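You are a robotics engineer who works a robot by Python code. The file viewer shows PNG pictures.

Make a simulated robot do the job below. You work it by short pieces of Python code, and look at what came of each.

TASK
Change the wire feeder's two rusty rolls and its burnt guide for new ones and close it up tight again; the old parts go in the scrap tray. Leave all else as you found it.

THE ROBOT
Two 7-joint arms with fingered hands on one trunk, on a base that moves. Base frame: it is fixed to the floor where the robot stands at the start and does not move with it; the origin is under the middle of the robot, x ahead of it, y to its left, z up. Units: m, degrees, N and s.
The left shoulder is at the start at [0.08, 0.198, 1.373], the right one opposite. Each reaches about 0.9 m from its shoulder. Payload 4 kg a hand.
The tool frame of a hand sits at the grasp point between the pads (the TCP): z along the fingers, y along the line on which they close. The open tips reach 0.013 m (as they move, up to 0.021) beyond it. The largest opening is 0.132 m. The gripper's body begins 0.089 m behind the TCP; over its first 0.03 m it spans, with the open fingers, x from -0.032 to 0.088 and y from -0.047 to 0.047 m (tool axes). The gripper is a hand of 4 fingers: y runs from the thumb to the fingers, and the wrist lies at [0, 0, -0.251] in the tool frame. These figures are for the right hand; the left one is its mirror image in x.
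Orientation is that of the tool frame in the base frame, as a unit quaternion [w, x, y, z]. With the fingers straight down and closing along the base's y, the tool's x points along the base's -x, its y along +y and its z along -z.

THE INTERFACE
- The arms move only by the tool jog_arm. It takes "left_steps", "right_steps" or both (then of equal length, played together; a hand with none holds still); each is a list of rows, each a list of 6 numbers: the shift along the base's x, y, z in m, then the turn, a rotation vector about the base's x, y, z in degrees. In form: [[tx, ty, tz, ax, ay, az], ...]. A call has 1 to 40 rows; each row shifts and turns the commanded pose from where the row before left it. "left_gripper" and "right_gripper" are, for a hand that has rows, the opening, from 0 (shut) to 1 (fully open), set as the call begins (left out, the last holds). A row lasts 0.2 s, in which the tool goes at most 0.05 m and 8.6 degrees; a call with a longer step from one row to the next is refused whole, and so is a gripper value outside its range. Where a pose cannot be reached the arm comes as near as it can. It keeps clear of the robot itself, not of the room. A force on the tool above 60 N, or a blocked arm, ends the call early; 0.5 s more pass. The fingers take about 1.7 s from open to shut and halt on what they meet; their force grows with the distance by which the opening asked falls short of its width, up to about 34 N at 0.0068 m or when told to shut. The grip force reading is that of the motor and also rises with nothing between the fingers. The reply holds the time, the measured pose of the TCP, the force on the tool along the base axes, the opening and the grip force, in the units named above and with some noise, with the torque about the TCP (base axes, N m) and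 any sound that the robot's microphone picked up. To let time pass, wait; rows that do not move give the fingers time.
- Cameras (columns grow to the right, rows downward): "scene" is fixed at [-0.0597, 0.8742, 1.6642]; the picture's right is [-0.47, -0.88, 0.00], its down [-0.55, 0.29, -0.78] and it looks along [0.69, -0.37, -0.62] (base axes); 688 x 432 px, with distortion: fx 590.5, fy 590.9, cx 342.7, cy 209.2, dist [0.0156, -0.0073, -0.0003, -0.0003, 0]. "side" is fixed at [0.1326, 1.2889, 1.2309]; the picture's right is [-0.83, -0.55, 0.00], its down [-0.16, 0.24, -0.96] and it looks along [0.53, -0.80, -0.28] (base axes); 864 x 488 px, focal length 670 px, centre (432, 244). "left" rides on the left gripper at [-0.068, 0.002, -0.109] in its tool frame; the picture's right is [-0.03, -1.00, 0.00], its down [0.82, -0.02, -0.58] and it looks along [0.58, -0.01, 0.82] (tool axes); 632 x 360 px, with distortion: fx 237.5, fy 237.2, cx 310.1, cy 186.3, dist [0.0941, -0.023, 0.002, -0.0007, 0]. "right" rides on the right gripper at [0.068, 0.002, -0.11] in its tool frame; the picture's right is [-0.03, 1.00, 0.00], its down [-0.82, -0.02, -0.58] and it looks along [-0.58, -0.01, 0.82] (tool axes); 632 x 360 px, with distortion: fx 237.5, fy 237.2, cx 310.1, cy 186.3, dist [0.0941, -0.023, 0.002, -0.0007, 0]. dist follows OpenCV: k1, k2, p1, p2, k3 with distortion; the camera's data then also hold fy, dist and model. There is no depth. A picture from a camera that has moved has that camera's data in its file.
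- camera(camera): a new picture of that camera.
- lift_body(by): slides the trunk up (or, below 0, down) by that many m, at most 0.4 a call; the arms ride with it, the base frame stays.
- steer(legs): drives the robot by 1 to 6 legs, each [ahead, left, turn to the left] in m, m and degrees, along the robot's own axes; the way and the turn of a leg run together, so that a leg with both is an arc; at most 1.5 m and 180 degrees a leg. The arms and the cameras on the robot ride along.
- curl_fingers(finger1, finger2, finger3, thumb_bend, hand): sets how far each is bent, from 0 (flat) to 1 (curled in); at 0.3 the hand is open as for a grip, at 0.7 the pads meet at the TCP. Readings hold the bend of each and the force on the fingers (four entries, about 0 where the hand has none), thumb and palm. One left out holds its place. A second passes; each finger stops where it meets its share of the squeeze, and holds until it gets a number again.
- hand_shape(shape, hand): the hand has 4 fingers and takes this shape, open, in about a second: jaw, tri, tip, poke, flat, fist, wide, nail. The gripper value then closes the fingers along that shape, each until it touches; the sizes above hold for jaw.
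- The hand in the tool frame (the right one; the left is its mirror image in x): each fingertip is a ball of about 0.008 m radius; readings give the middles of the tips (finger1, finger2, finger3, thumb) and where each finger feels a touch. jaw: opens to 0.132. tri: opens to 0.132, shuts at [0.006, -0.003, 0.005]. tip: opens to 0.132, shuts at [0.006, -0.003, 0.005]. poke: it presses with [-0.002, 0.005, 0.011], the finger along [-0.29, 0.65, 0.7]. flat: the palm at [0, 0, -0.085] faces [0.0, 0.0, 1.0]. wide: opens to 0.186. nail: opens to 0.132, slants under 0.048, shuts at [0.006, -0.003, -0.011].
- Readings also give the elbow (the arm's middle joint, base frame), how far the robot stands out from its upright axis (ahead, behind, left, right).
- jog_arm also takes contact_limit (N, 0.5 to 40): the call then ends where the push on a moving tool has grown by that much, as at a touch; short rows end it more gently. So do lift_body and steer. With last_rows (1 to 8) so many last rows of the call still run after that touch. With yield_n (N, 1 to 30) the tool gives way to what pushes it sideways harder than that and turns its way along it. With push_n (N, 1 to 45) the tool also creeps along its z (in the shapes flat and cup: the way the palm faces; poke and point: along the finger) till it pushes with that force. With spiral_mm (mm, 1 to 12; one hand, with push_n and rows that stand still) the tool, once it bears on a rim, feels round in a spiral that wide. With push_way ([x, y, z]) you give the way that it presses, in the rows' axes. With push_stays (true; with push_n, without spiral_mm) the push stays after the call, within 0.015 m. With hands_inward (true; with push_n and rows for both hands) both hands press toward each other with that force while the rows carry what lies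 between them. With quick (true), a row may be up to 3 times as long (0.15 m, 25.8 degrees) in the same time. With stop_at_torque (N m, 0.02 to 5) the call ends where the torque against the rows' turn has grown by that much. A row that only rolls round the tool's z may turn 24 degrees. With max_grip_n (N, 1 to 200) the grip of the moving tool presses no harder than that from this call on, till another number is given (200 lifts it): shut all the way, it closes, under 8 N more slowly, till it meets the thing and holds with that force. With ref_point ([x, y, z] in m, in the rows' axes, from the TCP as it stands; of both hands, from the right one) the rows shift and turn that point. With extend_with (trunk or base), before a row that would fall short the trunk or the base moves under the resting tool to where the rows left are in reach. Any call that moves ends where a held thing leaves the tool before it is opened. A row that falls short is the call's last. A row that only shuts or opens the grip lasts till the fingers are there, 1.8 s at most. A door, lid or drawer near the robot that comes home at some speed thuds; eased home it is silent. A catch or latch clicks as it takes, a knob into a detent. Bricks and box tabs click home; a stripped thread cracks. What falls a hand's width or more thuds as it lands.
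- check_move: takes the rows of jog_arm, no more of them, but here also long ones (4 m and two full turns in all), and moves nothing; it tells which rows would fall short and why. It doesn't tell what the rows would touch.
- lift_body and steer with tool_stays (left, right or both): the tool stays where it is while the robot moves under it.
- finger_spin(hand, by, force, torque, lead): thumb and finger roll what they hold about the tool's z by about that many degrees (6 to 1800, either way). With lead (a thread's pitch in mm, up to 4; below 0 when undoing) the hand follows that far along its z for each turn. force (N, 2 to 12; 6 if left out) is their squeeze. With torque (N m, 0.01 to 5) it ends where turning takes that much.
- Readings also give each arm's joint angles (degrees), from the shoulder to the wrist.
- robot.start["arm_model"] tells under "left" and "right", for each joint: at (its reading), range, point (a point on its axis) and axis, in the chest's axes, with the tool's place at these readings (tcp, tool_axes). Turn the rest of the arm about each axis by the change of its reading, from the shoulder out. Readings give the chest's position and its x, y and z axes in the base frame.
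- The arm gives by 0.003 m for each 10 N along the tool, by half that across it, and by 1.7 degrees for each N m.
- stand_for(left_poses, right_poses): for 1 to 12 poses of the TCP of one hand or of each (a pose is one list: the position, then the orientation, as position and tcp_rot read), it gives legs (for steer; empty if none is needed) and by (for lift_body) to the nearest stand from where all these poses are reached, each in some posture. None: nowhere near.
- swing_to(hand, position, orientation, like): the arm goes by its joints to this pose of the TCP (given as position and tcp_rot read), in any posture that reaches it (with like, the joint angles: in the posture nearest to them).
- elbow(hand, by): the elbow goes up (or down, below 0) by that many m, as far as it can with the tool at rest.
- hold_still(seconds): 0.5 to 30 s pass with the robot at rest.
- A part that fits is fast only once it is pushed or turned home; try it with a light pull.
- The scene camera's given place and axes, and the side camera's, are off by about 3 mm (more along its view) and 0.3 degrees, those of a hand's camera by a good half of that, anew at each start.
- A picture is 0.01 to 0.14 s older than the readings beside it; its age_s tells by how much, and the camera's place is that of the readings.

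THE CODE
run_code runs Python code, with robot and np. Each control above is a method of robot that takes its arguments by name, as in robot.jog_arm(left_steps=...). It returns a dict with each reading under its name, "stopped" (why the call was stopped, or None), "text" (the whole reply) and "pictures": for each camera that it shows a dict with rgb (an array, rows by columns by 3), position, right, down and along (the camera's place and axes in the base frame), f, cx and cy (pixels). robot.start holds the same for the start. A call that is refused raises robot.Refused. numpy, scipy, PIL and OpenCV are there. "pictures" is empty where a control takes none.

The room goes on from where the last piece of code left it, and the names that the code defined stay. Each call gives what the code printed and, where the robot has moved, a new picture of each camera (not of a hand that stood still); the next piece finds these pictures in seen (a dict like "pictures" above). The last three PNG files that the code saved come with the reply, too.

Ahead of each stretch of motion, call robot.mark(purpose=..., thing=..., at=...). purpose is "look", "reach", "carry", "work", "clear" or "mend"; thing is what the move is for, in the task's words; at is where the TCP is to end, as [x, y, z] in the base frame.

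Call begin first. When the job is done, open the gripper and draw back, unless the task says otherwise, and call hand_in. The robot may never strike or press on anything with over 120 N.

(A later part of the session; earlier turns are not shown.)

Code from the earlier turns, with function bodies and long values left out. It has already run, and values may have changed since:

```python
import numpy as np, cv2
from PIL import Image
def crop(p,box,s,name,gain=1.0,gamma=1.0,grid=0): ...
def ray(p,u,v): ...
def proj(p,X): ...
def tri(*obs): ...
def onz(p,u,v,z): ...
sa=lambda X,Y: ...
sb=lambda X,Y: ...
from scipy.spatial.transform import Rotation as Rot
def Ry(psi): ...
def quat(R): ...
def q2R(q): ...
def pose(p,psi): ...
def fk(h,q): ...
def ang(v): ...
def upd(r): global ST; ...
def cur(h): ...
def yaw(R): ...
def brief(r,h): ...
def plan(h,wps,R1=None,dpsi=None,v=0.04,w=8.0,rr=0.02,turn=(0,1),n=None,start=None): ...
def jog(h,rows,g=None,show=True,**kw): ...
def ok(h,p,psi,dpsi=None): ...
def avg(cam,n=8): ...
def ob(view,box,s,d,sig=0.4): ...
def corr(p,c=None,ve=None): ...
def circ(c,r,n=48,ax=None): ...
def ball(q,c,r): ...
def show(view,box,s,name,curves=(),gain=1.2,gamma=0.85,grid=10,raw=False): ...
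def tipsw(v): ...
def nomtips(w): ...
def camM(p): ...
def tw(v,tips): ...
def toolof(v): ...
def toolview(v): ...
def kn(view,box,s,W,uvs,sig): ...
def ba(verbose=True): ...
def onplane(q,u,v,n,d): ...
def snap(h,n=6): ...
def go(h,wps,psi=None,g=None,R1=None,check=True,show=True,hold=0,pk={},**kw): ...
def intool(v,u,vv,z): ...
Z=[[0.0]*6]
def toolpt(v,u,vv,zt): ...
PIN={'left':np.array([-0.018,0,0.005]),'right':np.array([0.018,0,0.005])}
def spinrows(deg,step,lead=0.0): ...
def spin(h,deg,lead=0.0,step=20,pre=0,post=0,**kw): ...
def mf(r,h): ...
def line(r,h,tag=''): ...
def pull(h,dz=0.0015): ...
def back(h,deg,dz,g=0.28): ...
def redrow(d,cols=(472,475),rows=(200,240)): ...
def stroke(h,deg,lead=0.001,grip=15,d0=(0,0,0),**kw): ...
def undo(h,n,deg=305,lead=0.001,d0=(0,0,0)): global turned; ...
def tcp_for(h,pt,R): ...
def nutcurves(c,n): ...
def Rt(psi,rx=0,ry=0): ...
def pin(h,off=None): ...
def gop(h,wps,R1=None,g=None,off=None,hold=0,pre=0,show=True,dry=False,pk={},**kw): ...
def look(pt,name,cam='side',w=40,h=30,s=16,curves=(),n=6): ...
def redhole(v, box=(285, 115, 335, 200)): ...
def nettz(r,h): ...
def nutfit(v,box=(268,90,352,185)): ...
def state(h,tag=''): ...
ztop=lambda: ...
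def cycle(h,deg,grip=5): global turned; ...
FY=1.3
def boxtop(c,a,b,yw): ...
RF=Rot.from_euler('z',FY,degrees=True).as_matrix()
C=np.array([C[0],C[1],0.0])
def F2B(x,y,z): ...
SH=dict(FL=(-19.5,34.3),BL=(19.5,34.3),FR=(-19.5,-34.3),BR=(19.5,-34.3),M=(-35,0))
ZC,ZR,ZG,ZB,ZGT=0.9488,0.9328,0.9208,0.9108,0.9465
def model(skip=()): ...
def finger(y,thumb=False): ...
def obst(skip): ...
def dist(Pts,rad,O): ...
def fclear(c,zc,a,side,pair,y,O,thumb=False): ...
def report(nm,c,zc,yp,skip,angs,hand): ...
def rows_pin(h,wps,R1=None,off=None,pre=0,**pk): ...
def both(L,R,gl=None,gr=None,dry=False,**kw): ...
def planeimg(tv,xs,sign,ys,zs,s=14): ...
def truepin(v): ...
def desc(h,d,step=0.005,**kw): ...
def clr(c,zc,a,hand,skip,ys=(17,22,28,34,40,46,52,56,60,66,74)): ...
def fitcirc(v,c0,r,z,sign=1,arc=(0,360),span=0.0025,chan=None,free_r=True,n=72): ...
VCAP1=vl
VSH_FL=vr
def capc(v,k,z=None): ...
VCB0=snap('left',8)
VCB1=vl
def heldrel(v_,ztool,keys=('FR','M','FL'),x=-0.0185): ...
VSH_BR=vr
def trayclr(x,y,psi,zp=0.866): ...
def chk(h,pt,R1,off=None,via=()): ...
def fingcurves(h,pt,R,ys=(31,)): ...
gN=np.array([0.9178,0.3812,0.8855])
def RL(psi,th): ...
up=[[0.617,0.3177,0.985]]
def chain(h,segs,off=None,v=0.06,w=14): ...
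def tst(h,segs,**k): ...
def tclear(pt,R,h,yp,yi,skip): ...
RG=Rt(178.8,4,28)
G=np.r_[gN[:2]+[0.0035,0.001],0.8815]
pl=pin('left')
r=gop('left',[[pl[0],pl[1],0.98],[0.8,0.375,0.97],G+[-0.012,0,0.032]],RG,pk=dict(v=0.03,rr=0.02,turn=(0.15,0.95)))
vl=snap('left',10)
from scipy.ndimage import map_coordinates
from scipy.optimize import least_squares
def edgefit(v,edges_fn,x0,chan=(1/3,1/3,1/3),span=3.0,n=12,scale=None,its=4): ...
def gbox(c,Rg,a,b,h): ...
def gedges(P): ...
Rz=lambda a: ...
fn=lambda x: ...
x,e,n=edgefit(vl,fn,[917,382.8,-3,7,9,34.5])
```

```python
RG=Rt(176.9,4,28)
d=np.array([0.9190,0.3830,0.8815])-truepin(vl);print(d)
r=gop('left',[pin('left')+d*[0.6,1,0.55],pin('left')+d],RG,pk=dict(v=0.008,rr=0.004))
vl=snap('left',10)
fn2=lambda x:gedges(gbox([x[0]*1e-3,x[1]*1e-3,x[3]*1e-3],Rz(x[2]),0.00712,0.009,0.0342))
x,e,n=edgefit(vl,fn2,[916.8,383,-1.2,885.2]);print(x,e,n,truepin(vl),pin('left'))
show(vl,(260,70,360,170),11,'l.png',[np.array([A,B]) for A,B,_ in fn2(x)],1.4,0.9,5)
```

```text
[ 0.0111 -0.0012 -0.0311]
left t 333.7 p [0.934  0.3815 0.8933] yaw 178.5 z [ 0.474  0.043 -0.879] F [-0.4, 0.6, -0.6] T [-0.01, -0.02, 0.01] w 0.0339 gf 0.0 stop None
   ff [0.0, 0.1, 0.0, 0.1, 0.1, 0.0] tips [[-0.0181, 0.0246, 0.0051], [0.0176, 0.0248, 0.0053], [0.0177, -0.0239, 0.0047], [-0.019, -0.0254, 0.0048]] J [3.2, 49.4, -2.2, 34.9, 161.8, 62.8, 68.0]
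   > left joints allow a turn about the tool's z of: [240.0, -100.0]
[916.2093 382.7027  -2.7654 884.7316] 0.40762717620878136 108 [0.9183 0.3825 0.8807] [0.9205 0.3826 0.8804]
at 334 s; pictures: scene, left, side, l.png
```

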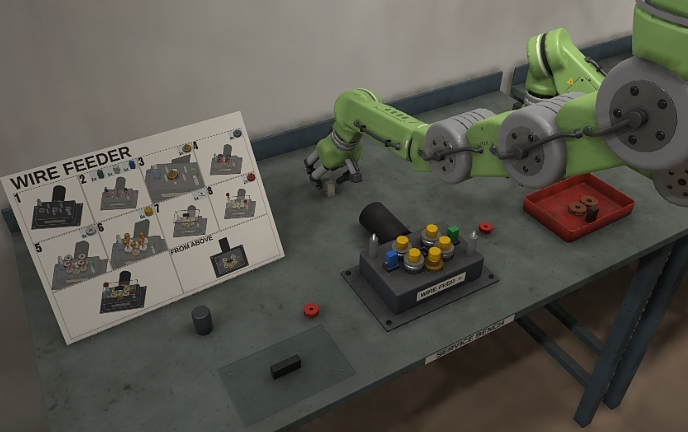

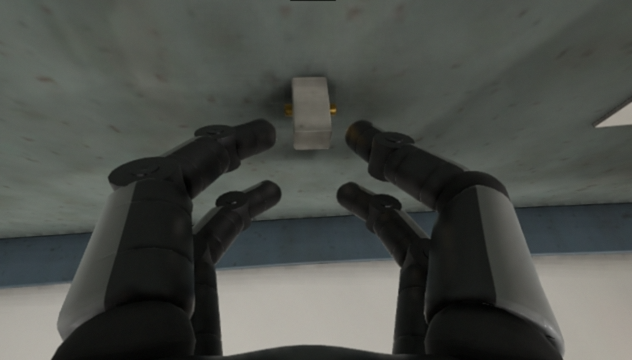

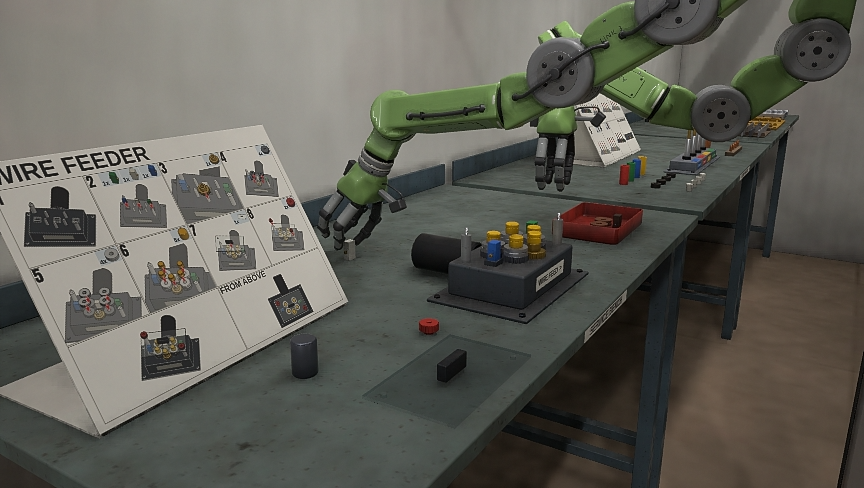

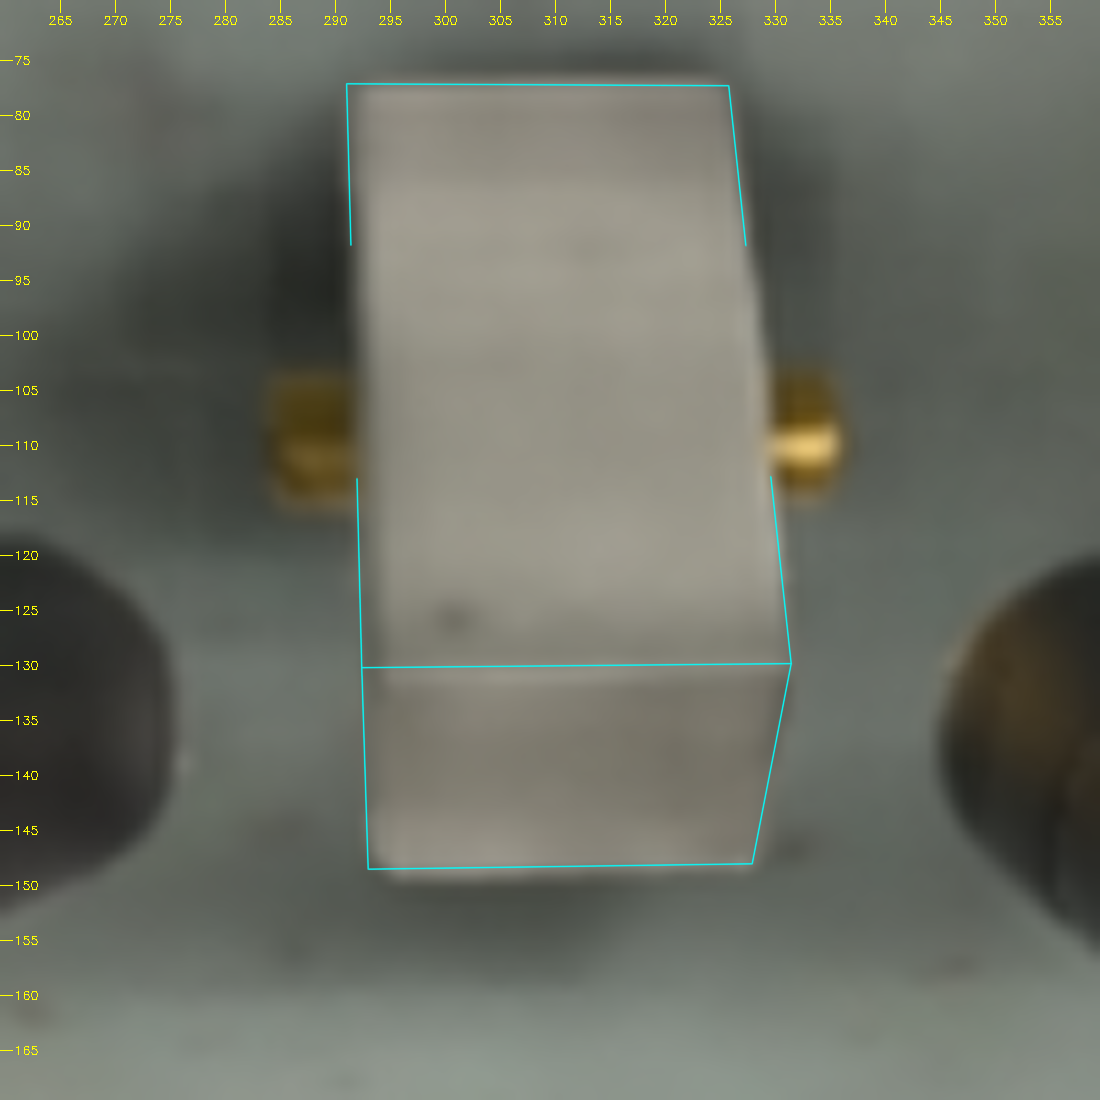

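```python
r=jog('left',Z,g=0.0,max_grip_n=5)
vl=snap('left',10);VGP=vl
show(vl,(260,70,360,170),11,'l.png',[np.array([A,B]) for A,B,_ in fn2(x)],1.4,0.9,5)
d=look(gN-[0,0,0.01],'sd.png','side',24,20,24,n=10)
```

```text
left t 335.2 p [0.9342 0.3815 0.8935] yaw 178.6 z [ 0.474  0.043 -0.879] F [-0.1, 0.2, -0.1] T [0.01, -0.02, 0.0] w 0.009 gf 4.8 stop None
   ff [0.3, 0.1, 0.0, 0.1, 0.3, 0.1] tips [[-0.0174, 0.0176, 0.0052], [0.0179, 0.0071, 0.006], [0.0176, -0.007, 0.0048], [-0.0172, -0.0152, 0.0048]] J [3.2, 49.5, -2.2, 34.8, 161.9, 62.8, 68.0]
   > left_mean force: [-0.08, 0.27, -0.05]
   > left_touch: [[-0.0183, 0.0114, 0.0052], -, -, [-0.0177, -0.0072, 0.0057]]
   > right_mean force: [-0.12, -0.05, 0.09]
   > left joints allow a turn about the tool's z of: [240.0, -100.0]
at 335 s; pictures: scene, left, side, l.png, sd.png
```

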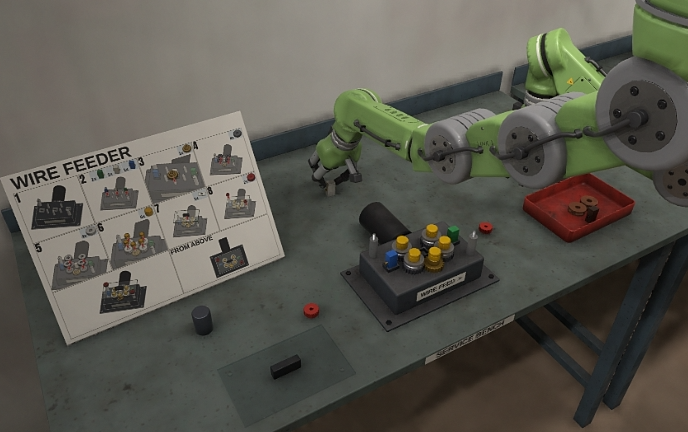

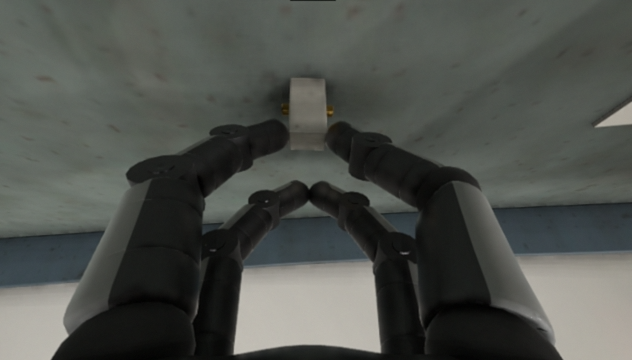

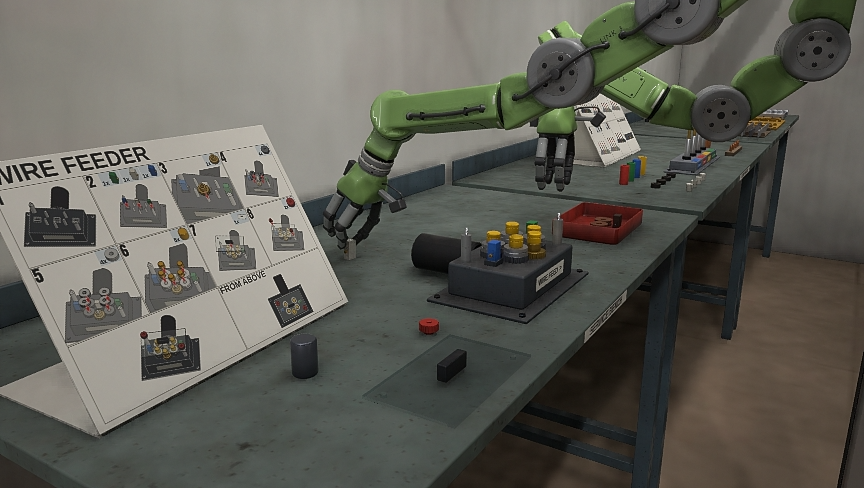

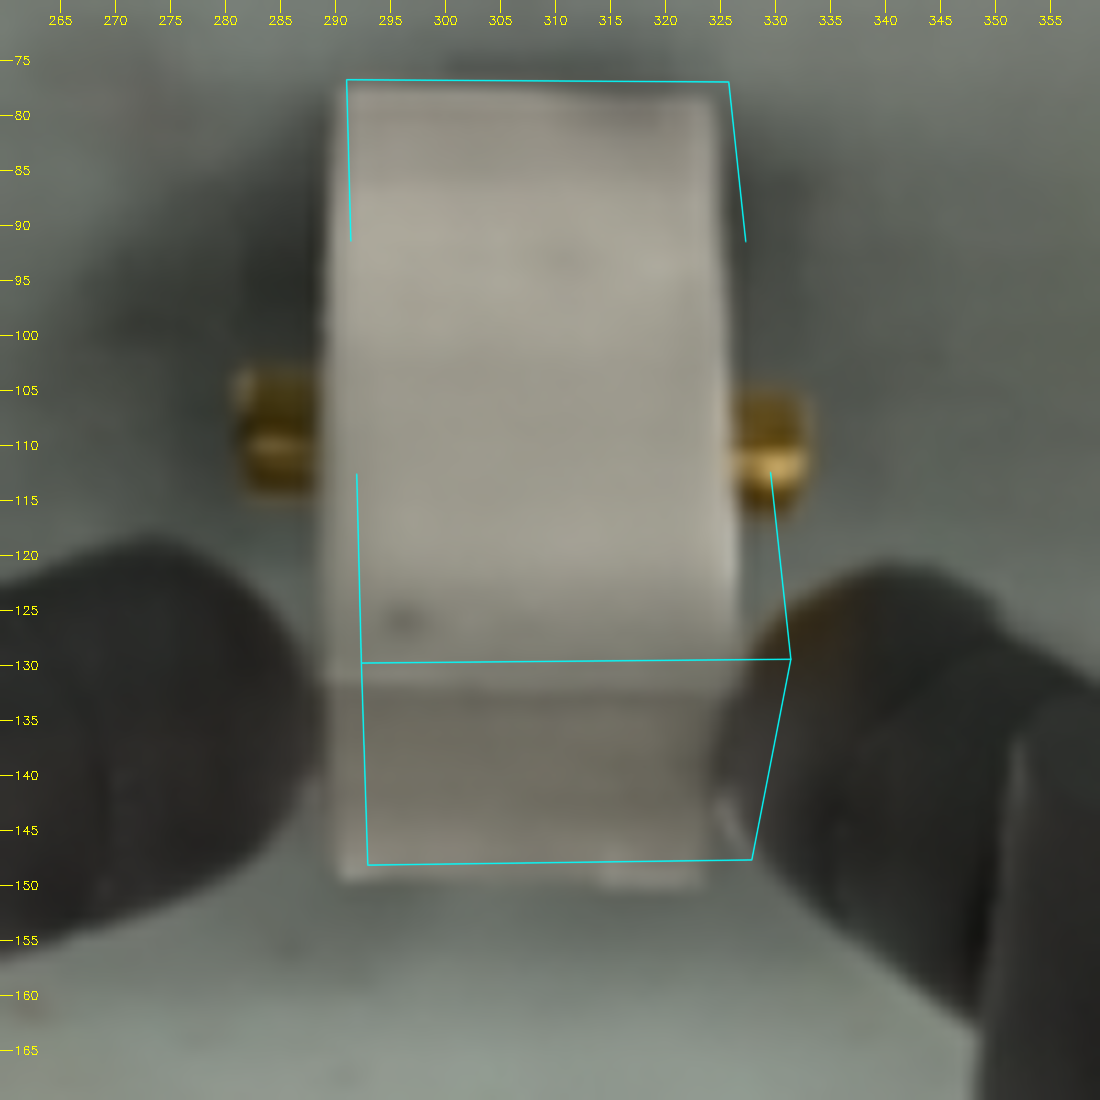

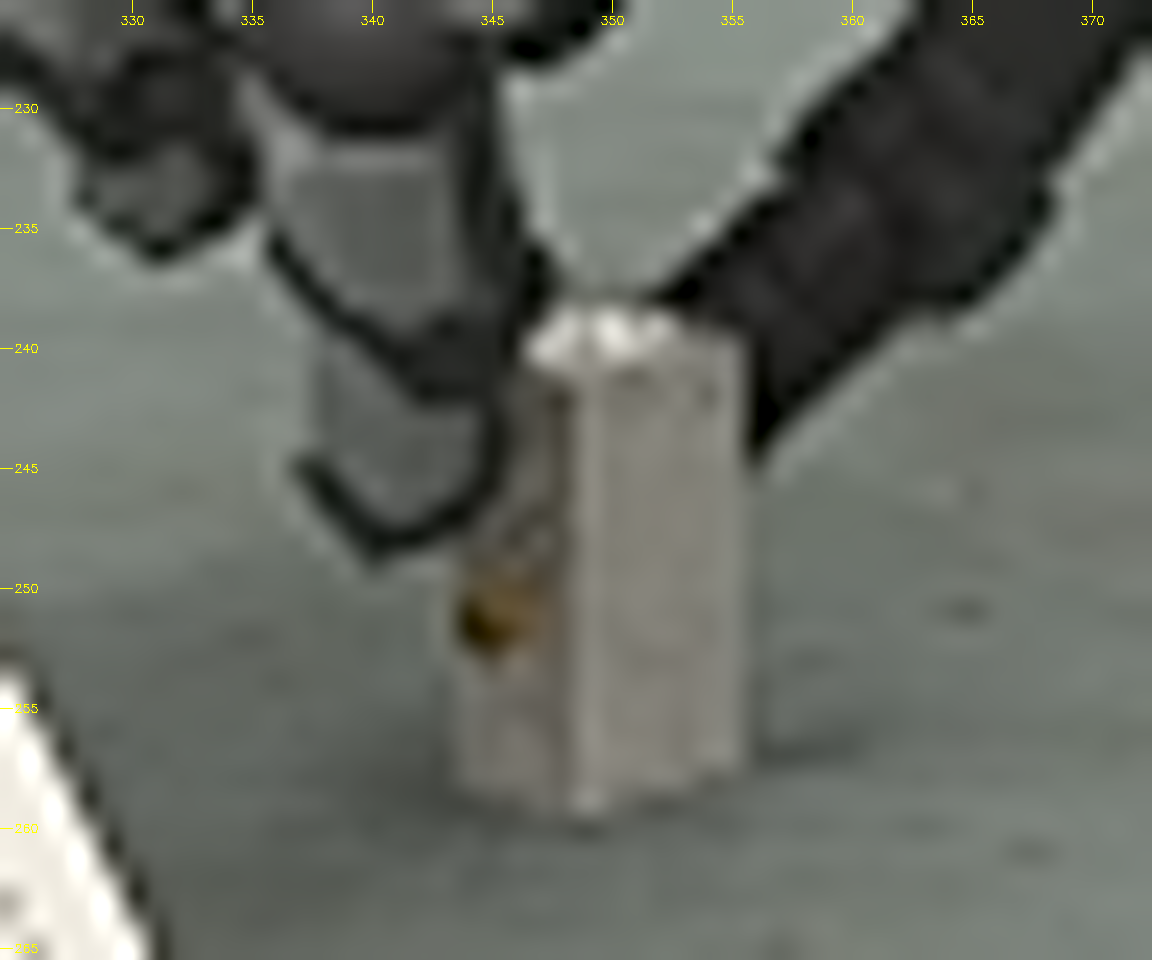

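```python
r=jog('left',Z*2)
vl=snap('left',10);VGP=vl
show(vl,(260,70,360,170),11,'l.png',[np.array([A,B]) for A,B,_ in fn2(x)],1.4,0.9,5)
```

```text
left t 335.8 p [0.9342 0.3815 0.8935] yaw 178.6 z [ 0.474  0.043 -0.879] F [0.4, 0.4, 0.7] T [-0.01, -0.01, 0.02] w 0.0091 gf 4.5 stop None
   ff [3.9, 0.0, 0.0, 0.1, 3.8, 0.1] tips [[-0.0177, 0.0175, 0.0051], [0.0179, 0.0063, 0.0046], [0.0179, -0.0068, 0.0039], [-0.0183, -0.0135, 0.0054]] J [3.2, 49.5, -2.2, 34.9, 161.9, 62.8, 68.0]
   > left_mean force: [0.19, -0.21, -0.18]
   > left_touch: [[-0.0185, 0.0106, 0.0052], -, -, [-0.0182, -0.007, 0.0046]]
   > right_mean force: [-0.12, 0.19, 0.4]
   > left joints allow a turn about the tool's z of: [240.0, -100.0]
at 336 s; pictures: scene, side, l.png
```

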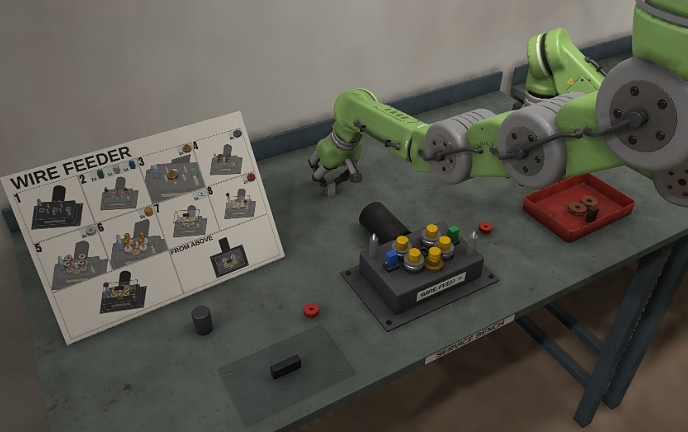

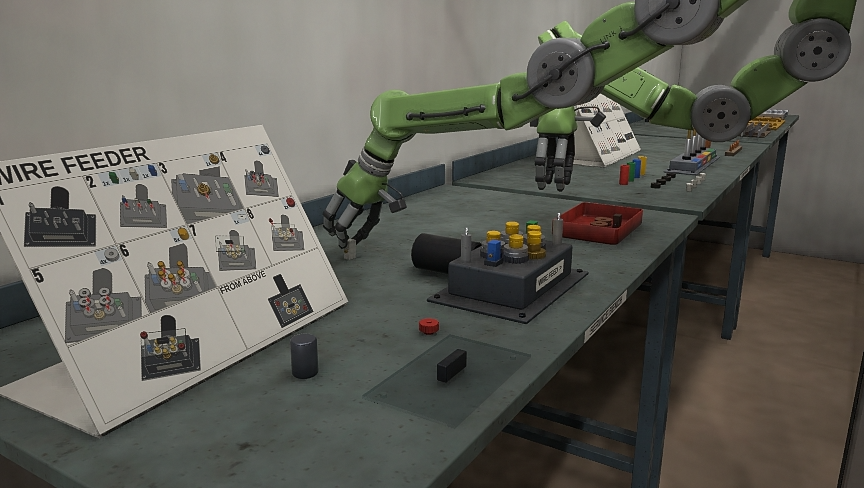

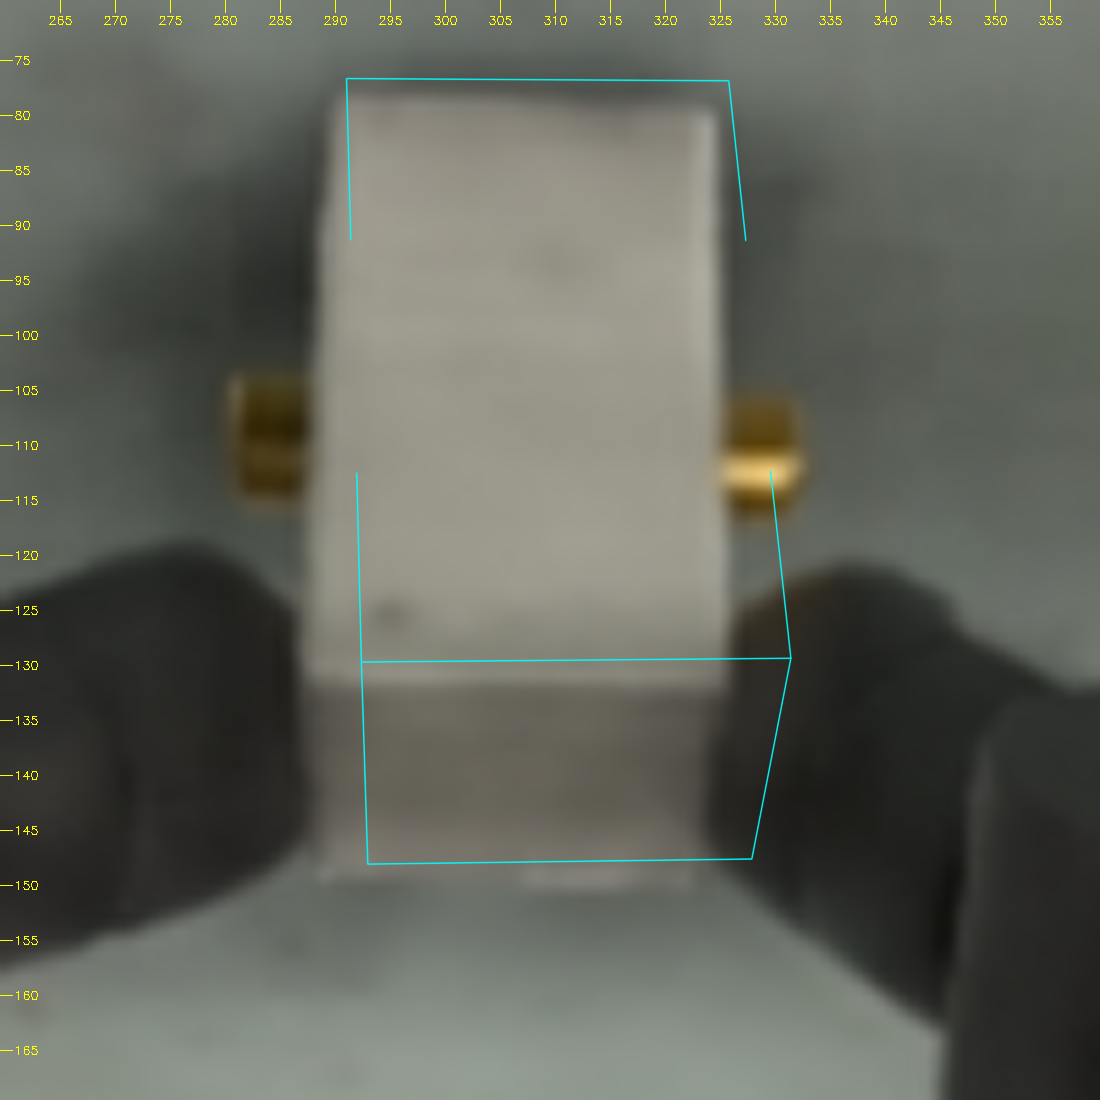

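```python
GA,GB,GH=0.00712,0.0089,0.0348
def gpose(v,c0,R0):
    fn=lambda x:gedges(gbox(c0+np.array(x[:3])*1e-3,Rot.from_rotvec(x[3:],degrees=True).as_matrix()@R0,GA,GB,GH))
    def fn_(x):
        E=fn(x);return E[:6]+E[8:]
    x,e,n=edgefit(v,fn_,np.zeros(6),span=3.0,its=5)
    c=c0+x[:3]*1e-3;Rg=Rot.from_rotvec(x[3:],degrees=True).as_matrix()@R0
    return c,Rg,e,[np.array([A,B]) for A,B,_ in fn(x)]
c,Rg,e,cs=gpose(vl,np.array([0.9165,0.3805,0.8855]),Rot.from_euler('xz',[3,-2],degrees=True).as_matrix())
p,R=toolof(vl);print(c,Rot.from_matrix(Rg).as_euler('xyz',degrees=True),e);Gt=(R.T@(c-p),R.T@Rg);print(Gt)
show(vl,(260,70,360,170),11,'l.png',cs,1.4,0.9,5)
```

```text
[0.9159 0.38   0.8858] [ 3.1585 -0.9687 -1.6516] 0.10378544662776179
(array([-0.0177,  0.0023, -0.0006]), array([[ 0.8896,  0.0048,  0.4567],
       [ 0.0077, -1.    , -0.0045],
       [ 0.4566,  0.0075, -0.8896]]))
at 336 s; pictures: l.png
```

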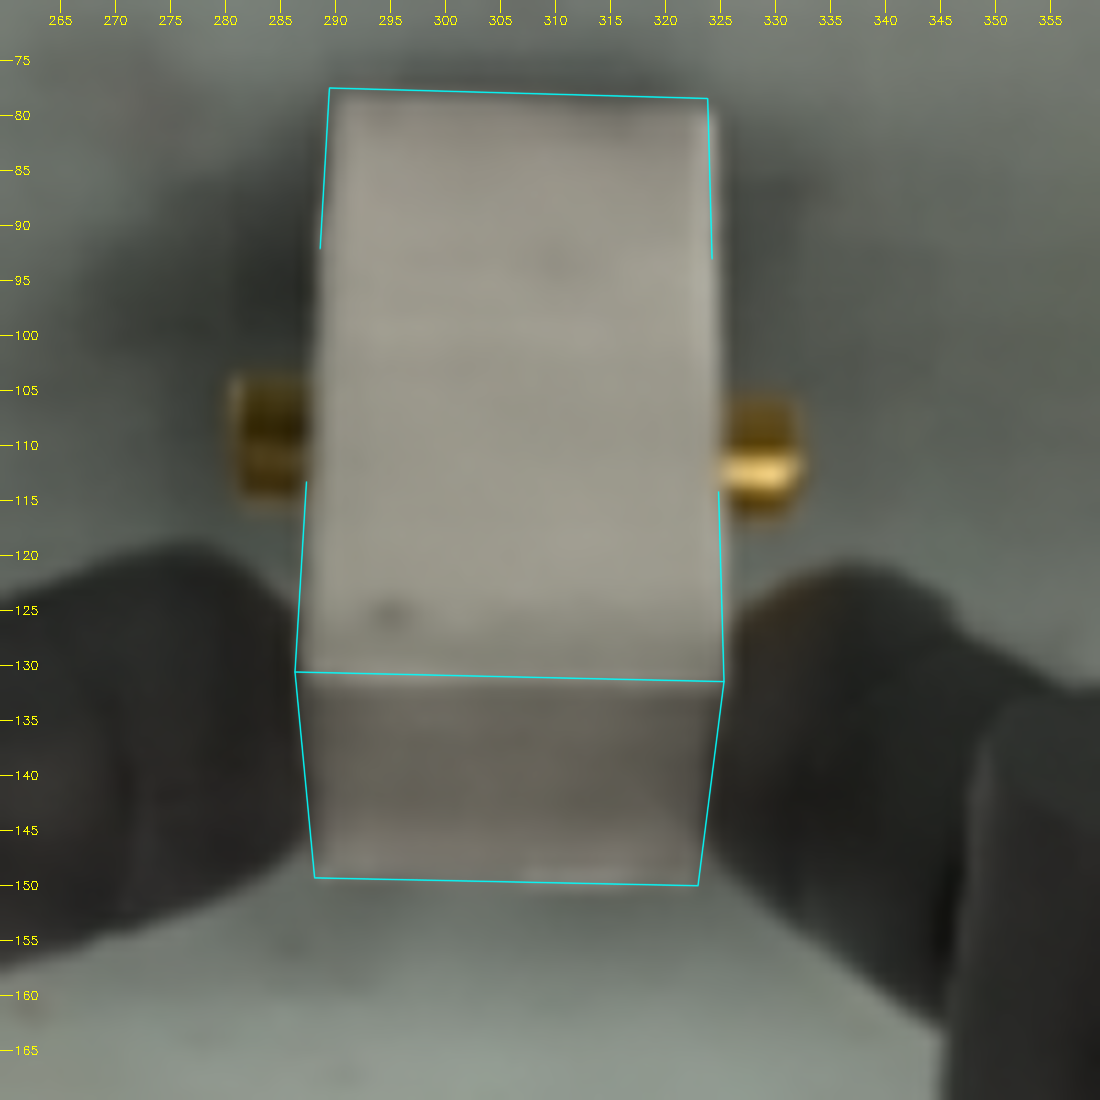

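```python
GOFF=Gt[0]+Gt[1]@np.array([0,0,-GH]);RS=Rz(FY)@Gt[1].T;print(GOFF,RS.round(3))
pg=pin('left',GOFF);S0=F2B(0,0,0.0)
robot.mark(purpose='carry',thing='new guide',at=(S0+[0,0,0.935]-RS@GOFF).tolist())
r=gop('left',[pg+[-0.008,0,0.03],[0.79,0.372,0.965],[S0[0],S0[1],0.965],[S0[0],S0[1],0.936]],RS,off=GOFF,pk=dict(v=0.028,rr=0.02,turn=(0.15,0.8)))
vl=snap('left',12);VS1=vl
p,R=toolof(vl);c,Rg,e,cs=gpose(vl,p+R@Gt[0],R@Gt[1]);print(c,Rot.from_matrix(Rg).as_euler('xyz',degrees=True),e,R.T@(c-p))
show(vl,(190,0,430,190),6,'l.png',cs+[boxtop(F2B(0,0,0.917),0.0075,0.0095,FY)],1.3,0.8,10)
d=look(F2B(0,0,0.945),'sd.png','side',34,26,20,n=10)
```

```text
[-0.0336  0.0024  0.0303] [[ 0.889  0.03   0.456]
 [ 0.025 -1.     0.018]
 [ 0.457 -0.005 -0.89 ]]
left t 340.4 p [0.6121 0.353  0.9783] yaw 181.8 z [ 0.453  0.013 -0.891] F [0.3, -1.1, -0.9] T [0.01, -0.04, -0.04] w 0.0088 gf 5.2 stop None
   ff [4.5, 0.1, 0.0, 0.1, 4.5, 0.1] tips [[-0.0177, 0.0175, 0.0051], [0.0179, 0.0063, 0.0046], [0.0179, -0.0068, 0.0039], [-0.0183, -0.0135, 0.0054]] J [2.7, -27.0, 32.1, 115.1, 143.0, 113.9, 51.6]
   > left_touch: [[-0.0184, 0.0108, 0.0046], -, -, [-0.0181, -0.0075, 0.0041]]
   > left joints allow a turn about the tool's z of: [230.0, -120.0]
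[0.5939 0.3518 0.9727] [-0.0163 -1.179   1.9174] 0.19150300461560474 [-0.0188  0.0019 -0.0019]
at 340 s; pictures: scene, left, side, l.png, sd.png
```

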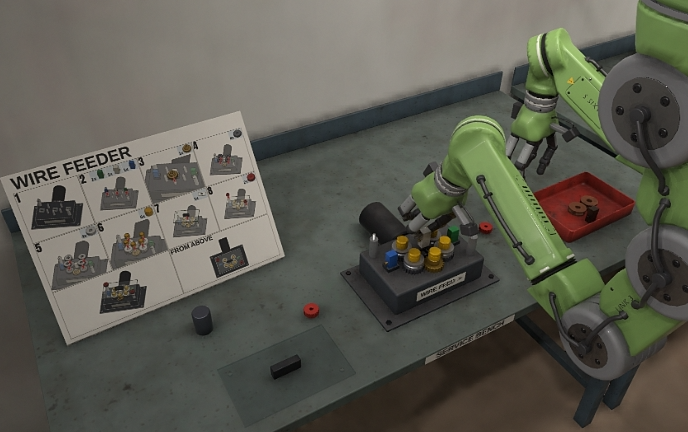

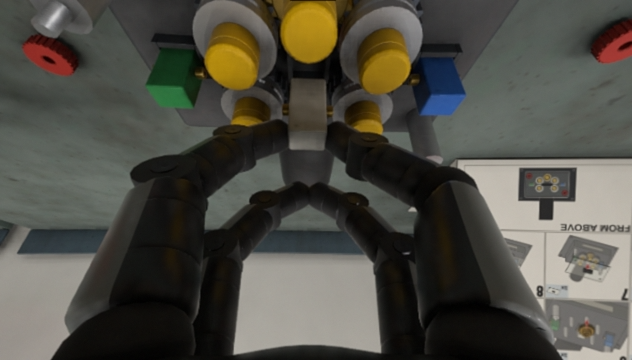

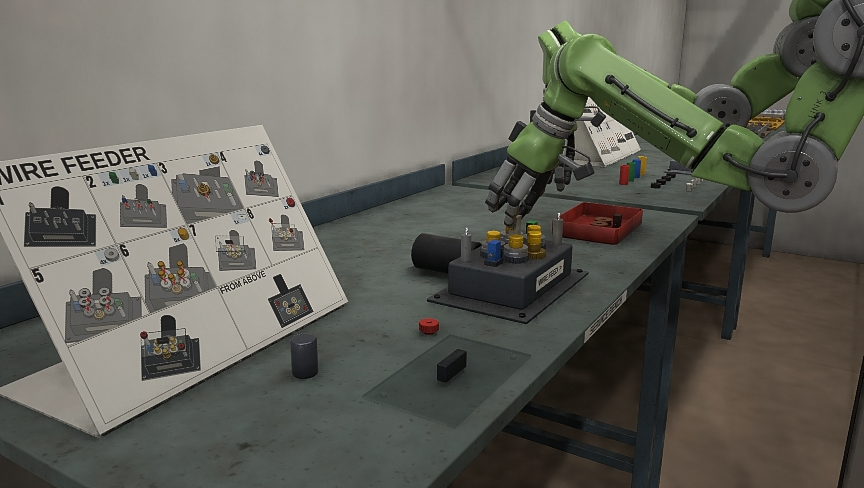

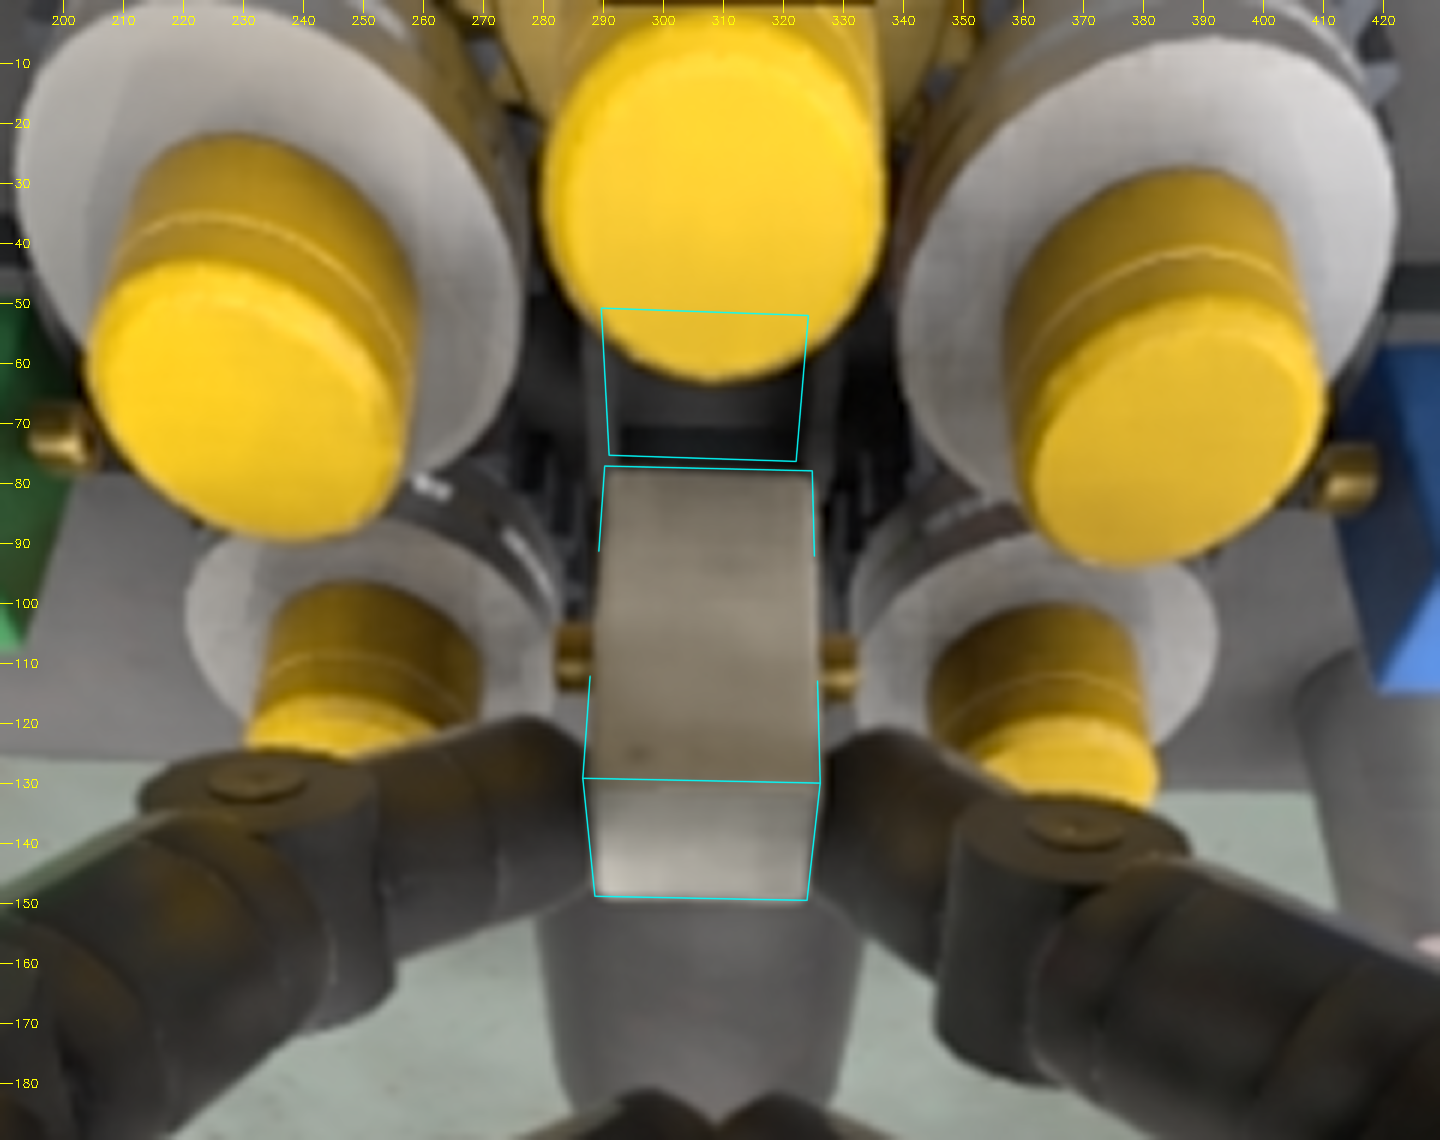

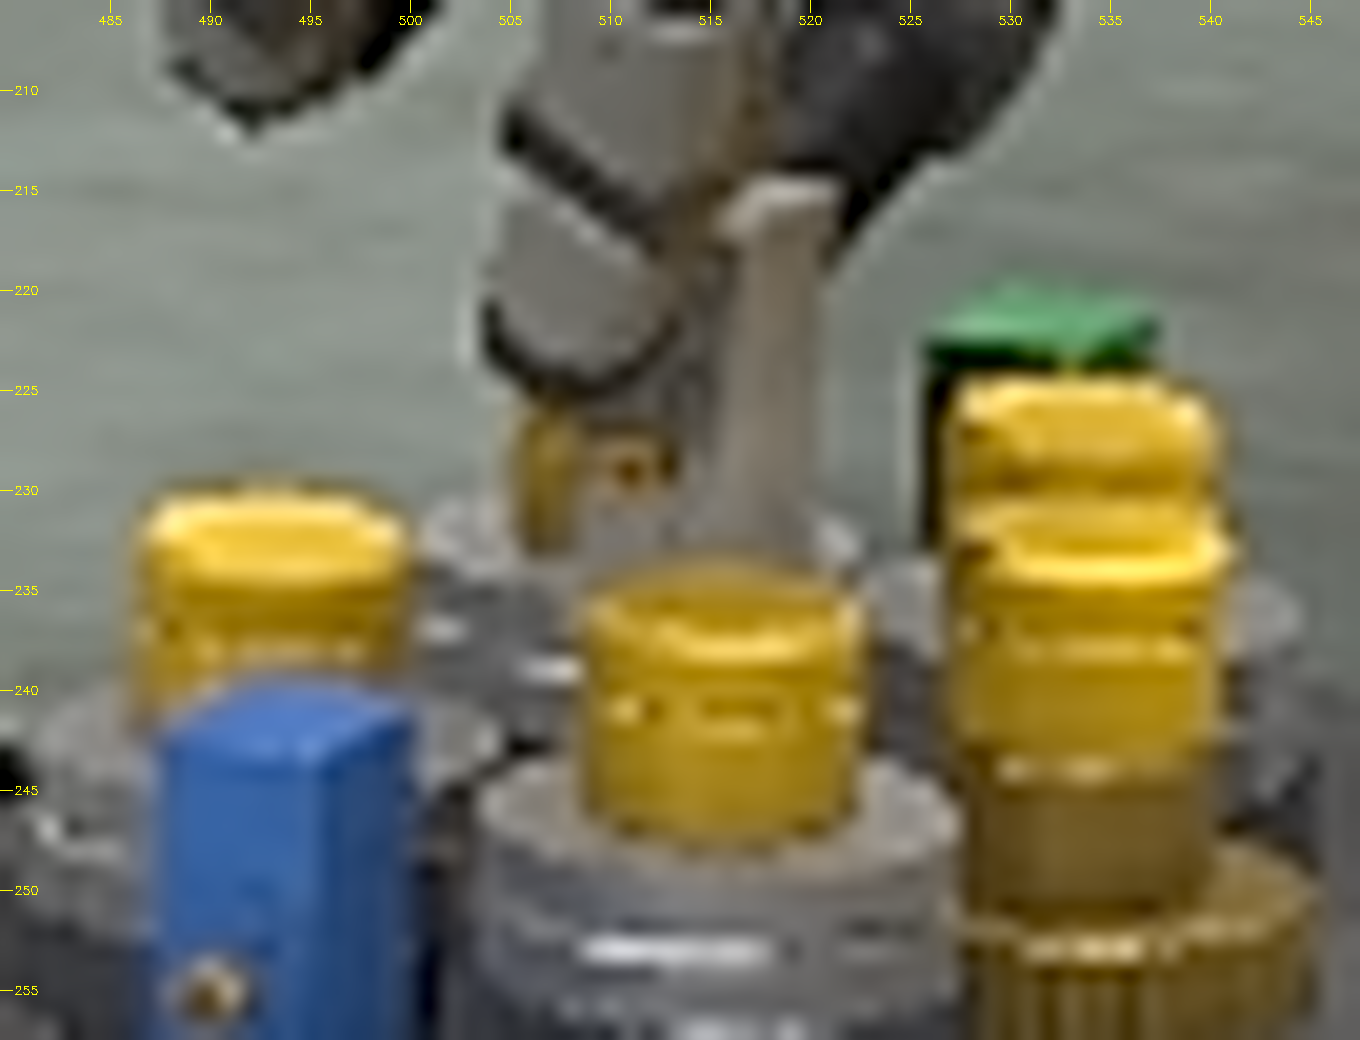

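```python
def capreg(v,keys,lay=None,x0=(0,0,0,0),free_yaw=True,rc=0.0108,zc=ZC-0.001,span=1.5,dz_prior=None,ret=False):
    """feeder shift (mm) and yaw (deg) in this view's own frame, from the caps' chamfer circles"""
    q=corr(v);g=v['rgbf']@np.array([0.5,0.5,-1.]);x=np.array(x0,float);lay=lay or SH;H,W=g.shape
    def P(x,k,a,r=rc):
        c=Rz(FY+x[3])@np.array([lay[k][0]*1e-3,lay[k][1]*1e-3,0])+C+x[:3]*1e-3
        return c+np.c_[r*np.cos(a),r*np.sin(a),np.full(len(a),zc)]
    for it in range(4):
        obs=[]
        for k in keys:
            a=np.radians(np.arange(0,360,6.));X=P(x,k,a);uv=proj(q,X);uo=proj(q,P(x,k,a,rc+0.0003));ut=proj(q,P(x,k,a+0.02))
            for i in range(len(a)):
                w=q['position']-X[i];w/=np.linalg.norm(w)
                if w@np.array([np.cos(a[i]),np.sin(a[i]),1])/1.414<0.15: continue
                if not(5<uv[i,0]<W-5 and 6<uv[i,1]<H-5): continue
                tg=ut[i]-uv[i];tg/=np.linalg.norm(tg);nm=np.array([-tg[1],tg[0]]);nm*=np.sign(nm@(uo[i]-uv[i]))
                sp=span*(2 if it==0 else 1);s=np.linspace(-sp,sp,61);Pp=uv[i]+np.outer(s,nm);d=-np.gradient(map_coordinates(g,[Pp[:,1],Pp[:,0]],order=3,mode='nearest'),s);j=int(np.argmax(d))
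                if 0<j<60 and d[j]>5: obs.append((k,a[i],Pp[j],nm))
        def f(x):
            X=np.vstack([P(x,o[0],np.array([o[1]])) for o in obs]);uv=proj(q,X)
            r=[(u-o[2])@o[3] for u,o in zip(uv,obs)]
            return np.r_[r,0 if free_yaw else 50*x[3],0 if dz_prior is None else 20*(x[2]-dz_prior)]
        s=least_squares(f,x,loss='soft_l1',f_scale=0.2);x=s.x
    return x,float(np.median(abs(s.fun))),len(obs)
def fpt(x,X,Y,Zz): return Rz(FY+x[3])@np.array([X*1e-3,Y*1e-3,0])+C+x[:3]*1e-3+[0,0,Zz]
def frect(x,a,b,z,ox=0,oy=0): return np.array([fpt(x,ox+i*a,oy+j*b,z) for i,j in((1,1),(1,-1),(-1,-1),(-1,1),(1,1))])
REG={}
for nm,v_,keys in(('VCAP1',VCAP1,('M','FR','BR','BL')),('VCB0',VCB0,('FR','FL','M')),('VCB1',VCB1,('FR','FL','M')),('VSH_FL',VSH_FL,('M','FR','BR','BL')),('VSH_BR',VSH_BR,('FR','FL','M')),('VS1',VS1,('FR','FL','M'))):
    REG[nm]=capreg(v_,keys);print(nm,REG[nm])
def sockshow(v_,x,name,a=7.5,b=9.5,z=0.916,t=2.5,zb=0.911,s=16,w=32):
    u=proj(corr(v_),fpt(x,0,0,z))[0].astype(int);box=(u[0]-w,max(0,u[1]-w),u[0]+w,u[1]+w)
    crop(v_,box,s,name,2.2,0.8,5);im=np.array(Image.open(name))
    for c_,col in((frect(x,a,b,z),(0,255,255)),(frect(x,a+t,b+t,z),(0,255,0)),(frect(x,a,b,zb),(255,0,255))):
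        uv=(proj(corr(v_),c_)-box[:2]+0.5)*s-0.5;cv2.polylines(im,[np.round(uv*16).astype(np.int32)],False,col,1,cv2.LINE_AA,4)
    Image.fromarray(im).save(name)
sockshow(VCAP1,REG['VCAP1'][0],'a.png');sockshow(VCB0,REG['VCB0'][0],'b.png');sockshow(VS1,REG['VS1'][0],'c.png')
```

```text
VCAP1 (array([ 0.2099, -0.2702,  0.8083,  0.1138]), 0.3056341958302433, 226)
VCB0 (array([-0.3465,  1.0488,  0.3101,  0.0663]), 0.29820484501303957, 145)
VCB1 (array([0.4865, 1.0635, 0.1609, 0.1818]), 0.25218490060318405, 155)
VSH_FL (array([ 1.6124, -0.1415, -0.0814,  0.388 ]), 0.3493330782392666, 238)
VSH_BR (array([ 0.0387, -0.5046, -1.8366,  0.5802]), 0.4011538192000858, 158)
VS1 (array([0.2949, 0.7377, 0.4868, 0.0914]), 0.4412188189366053, 132)
at 340 s; pictures: a.png, b.png, c.png
```

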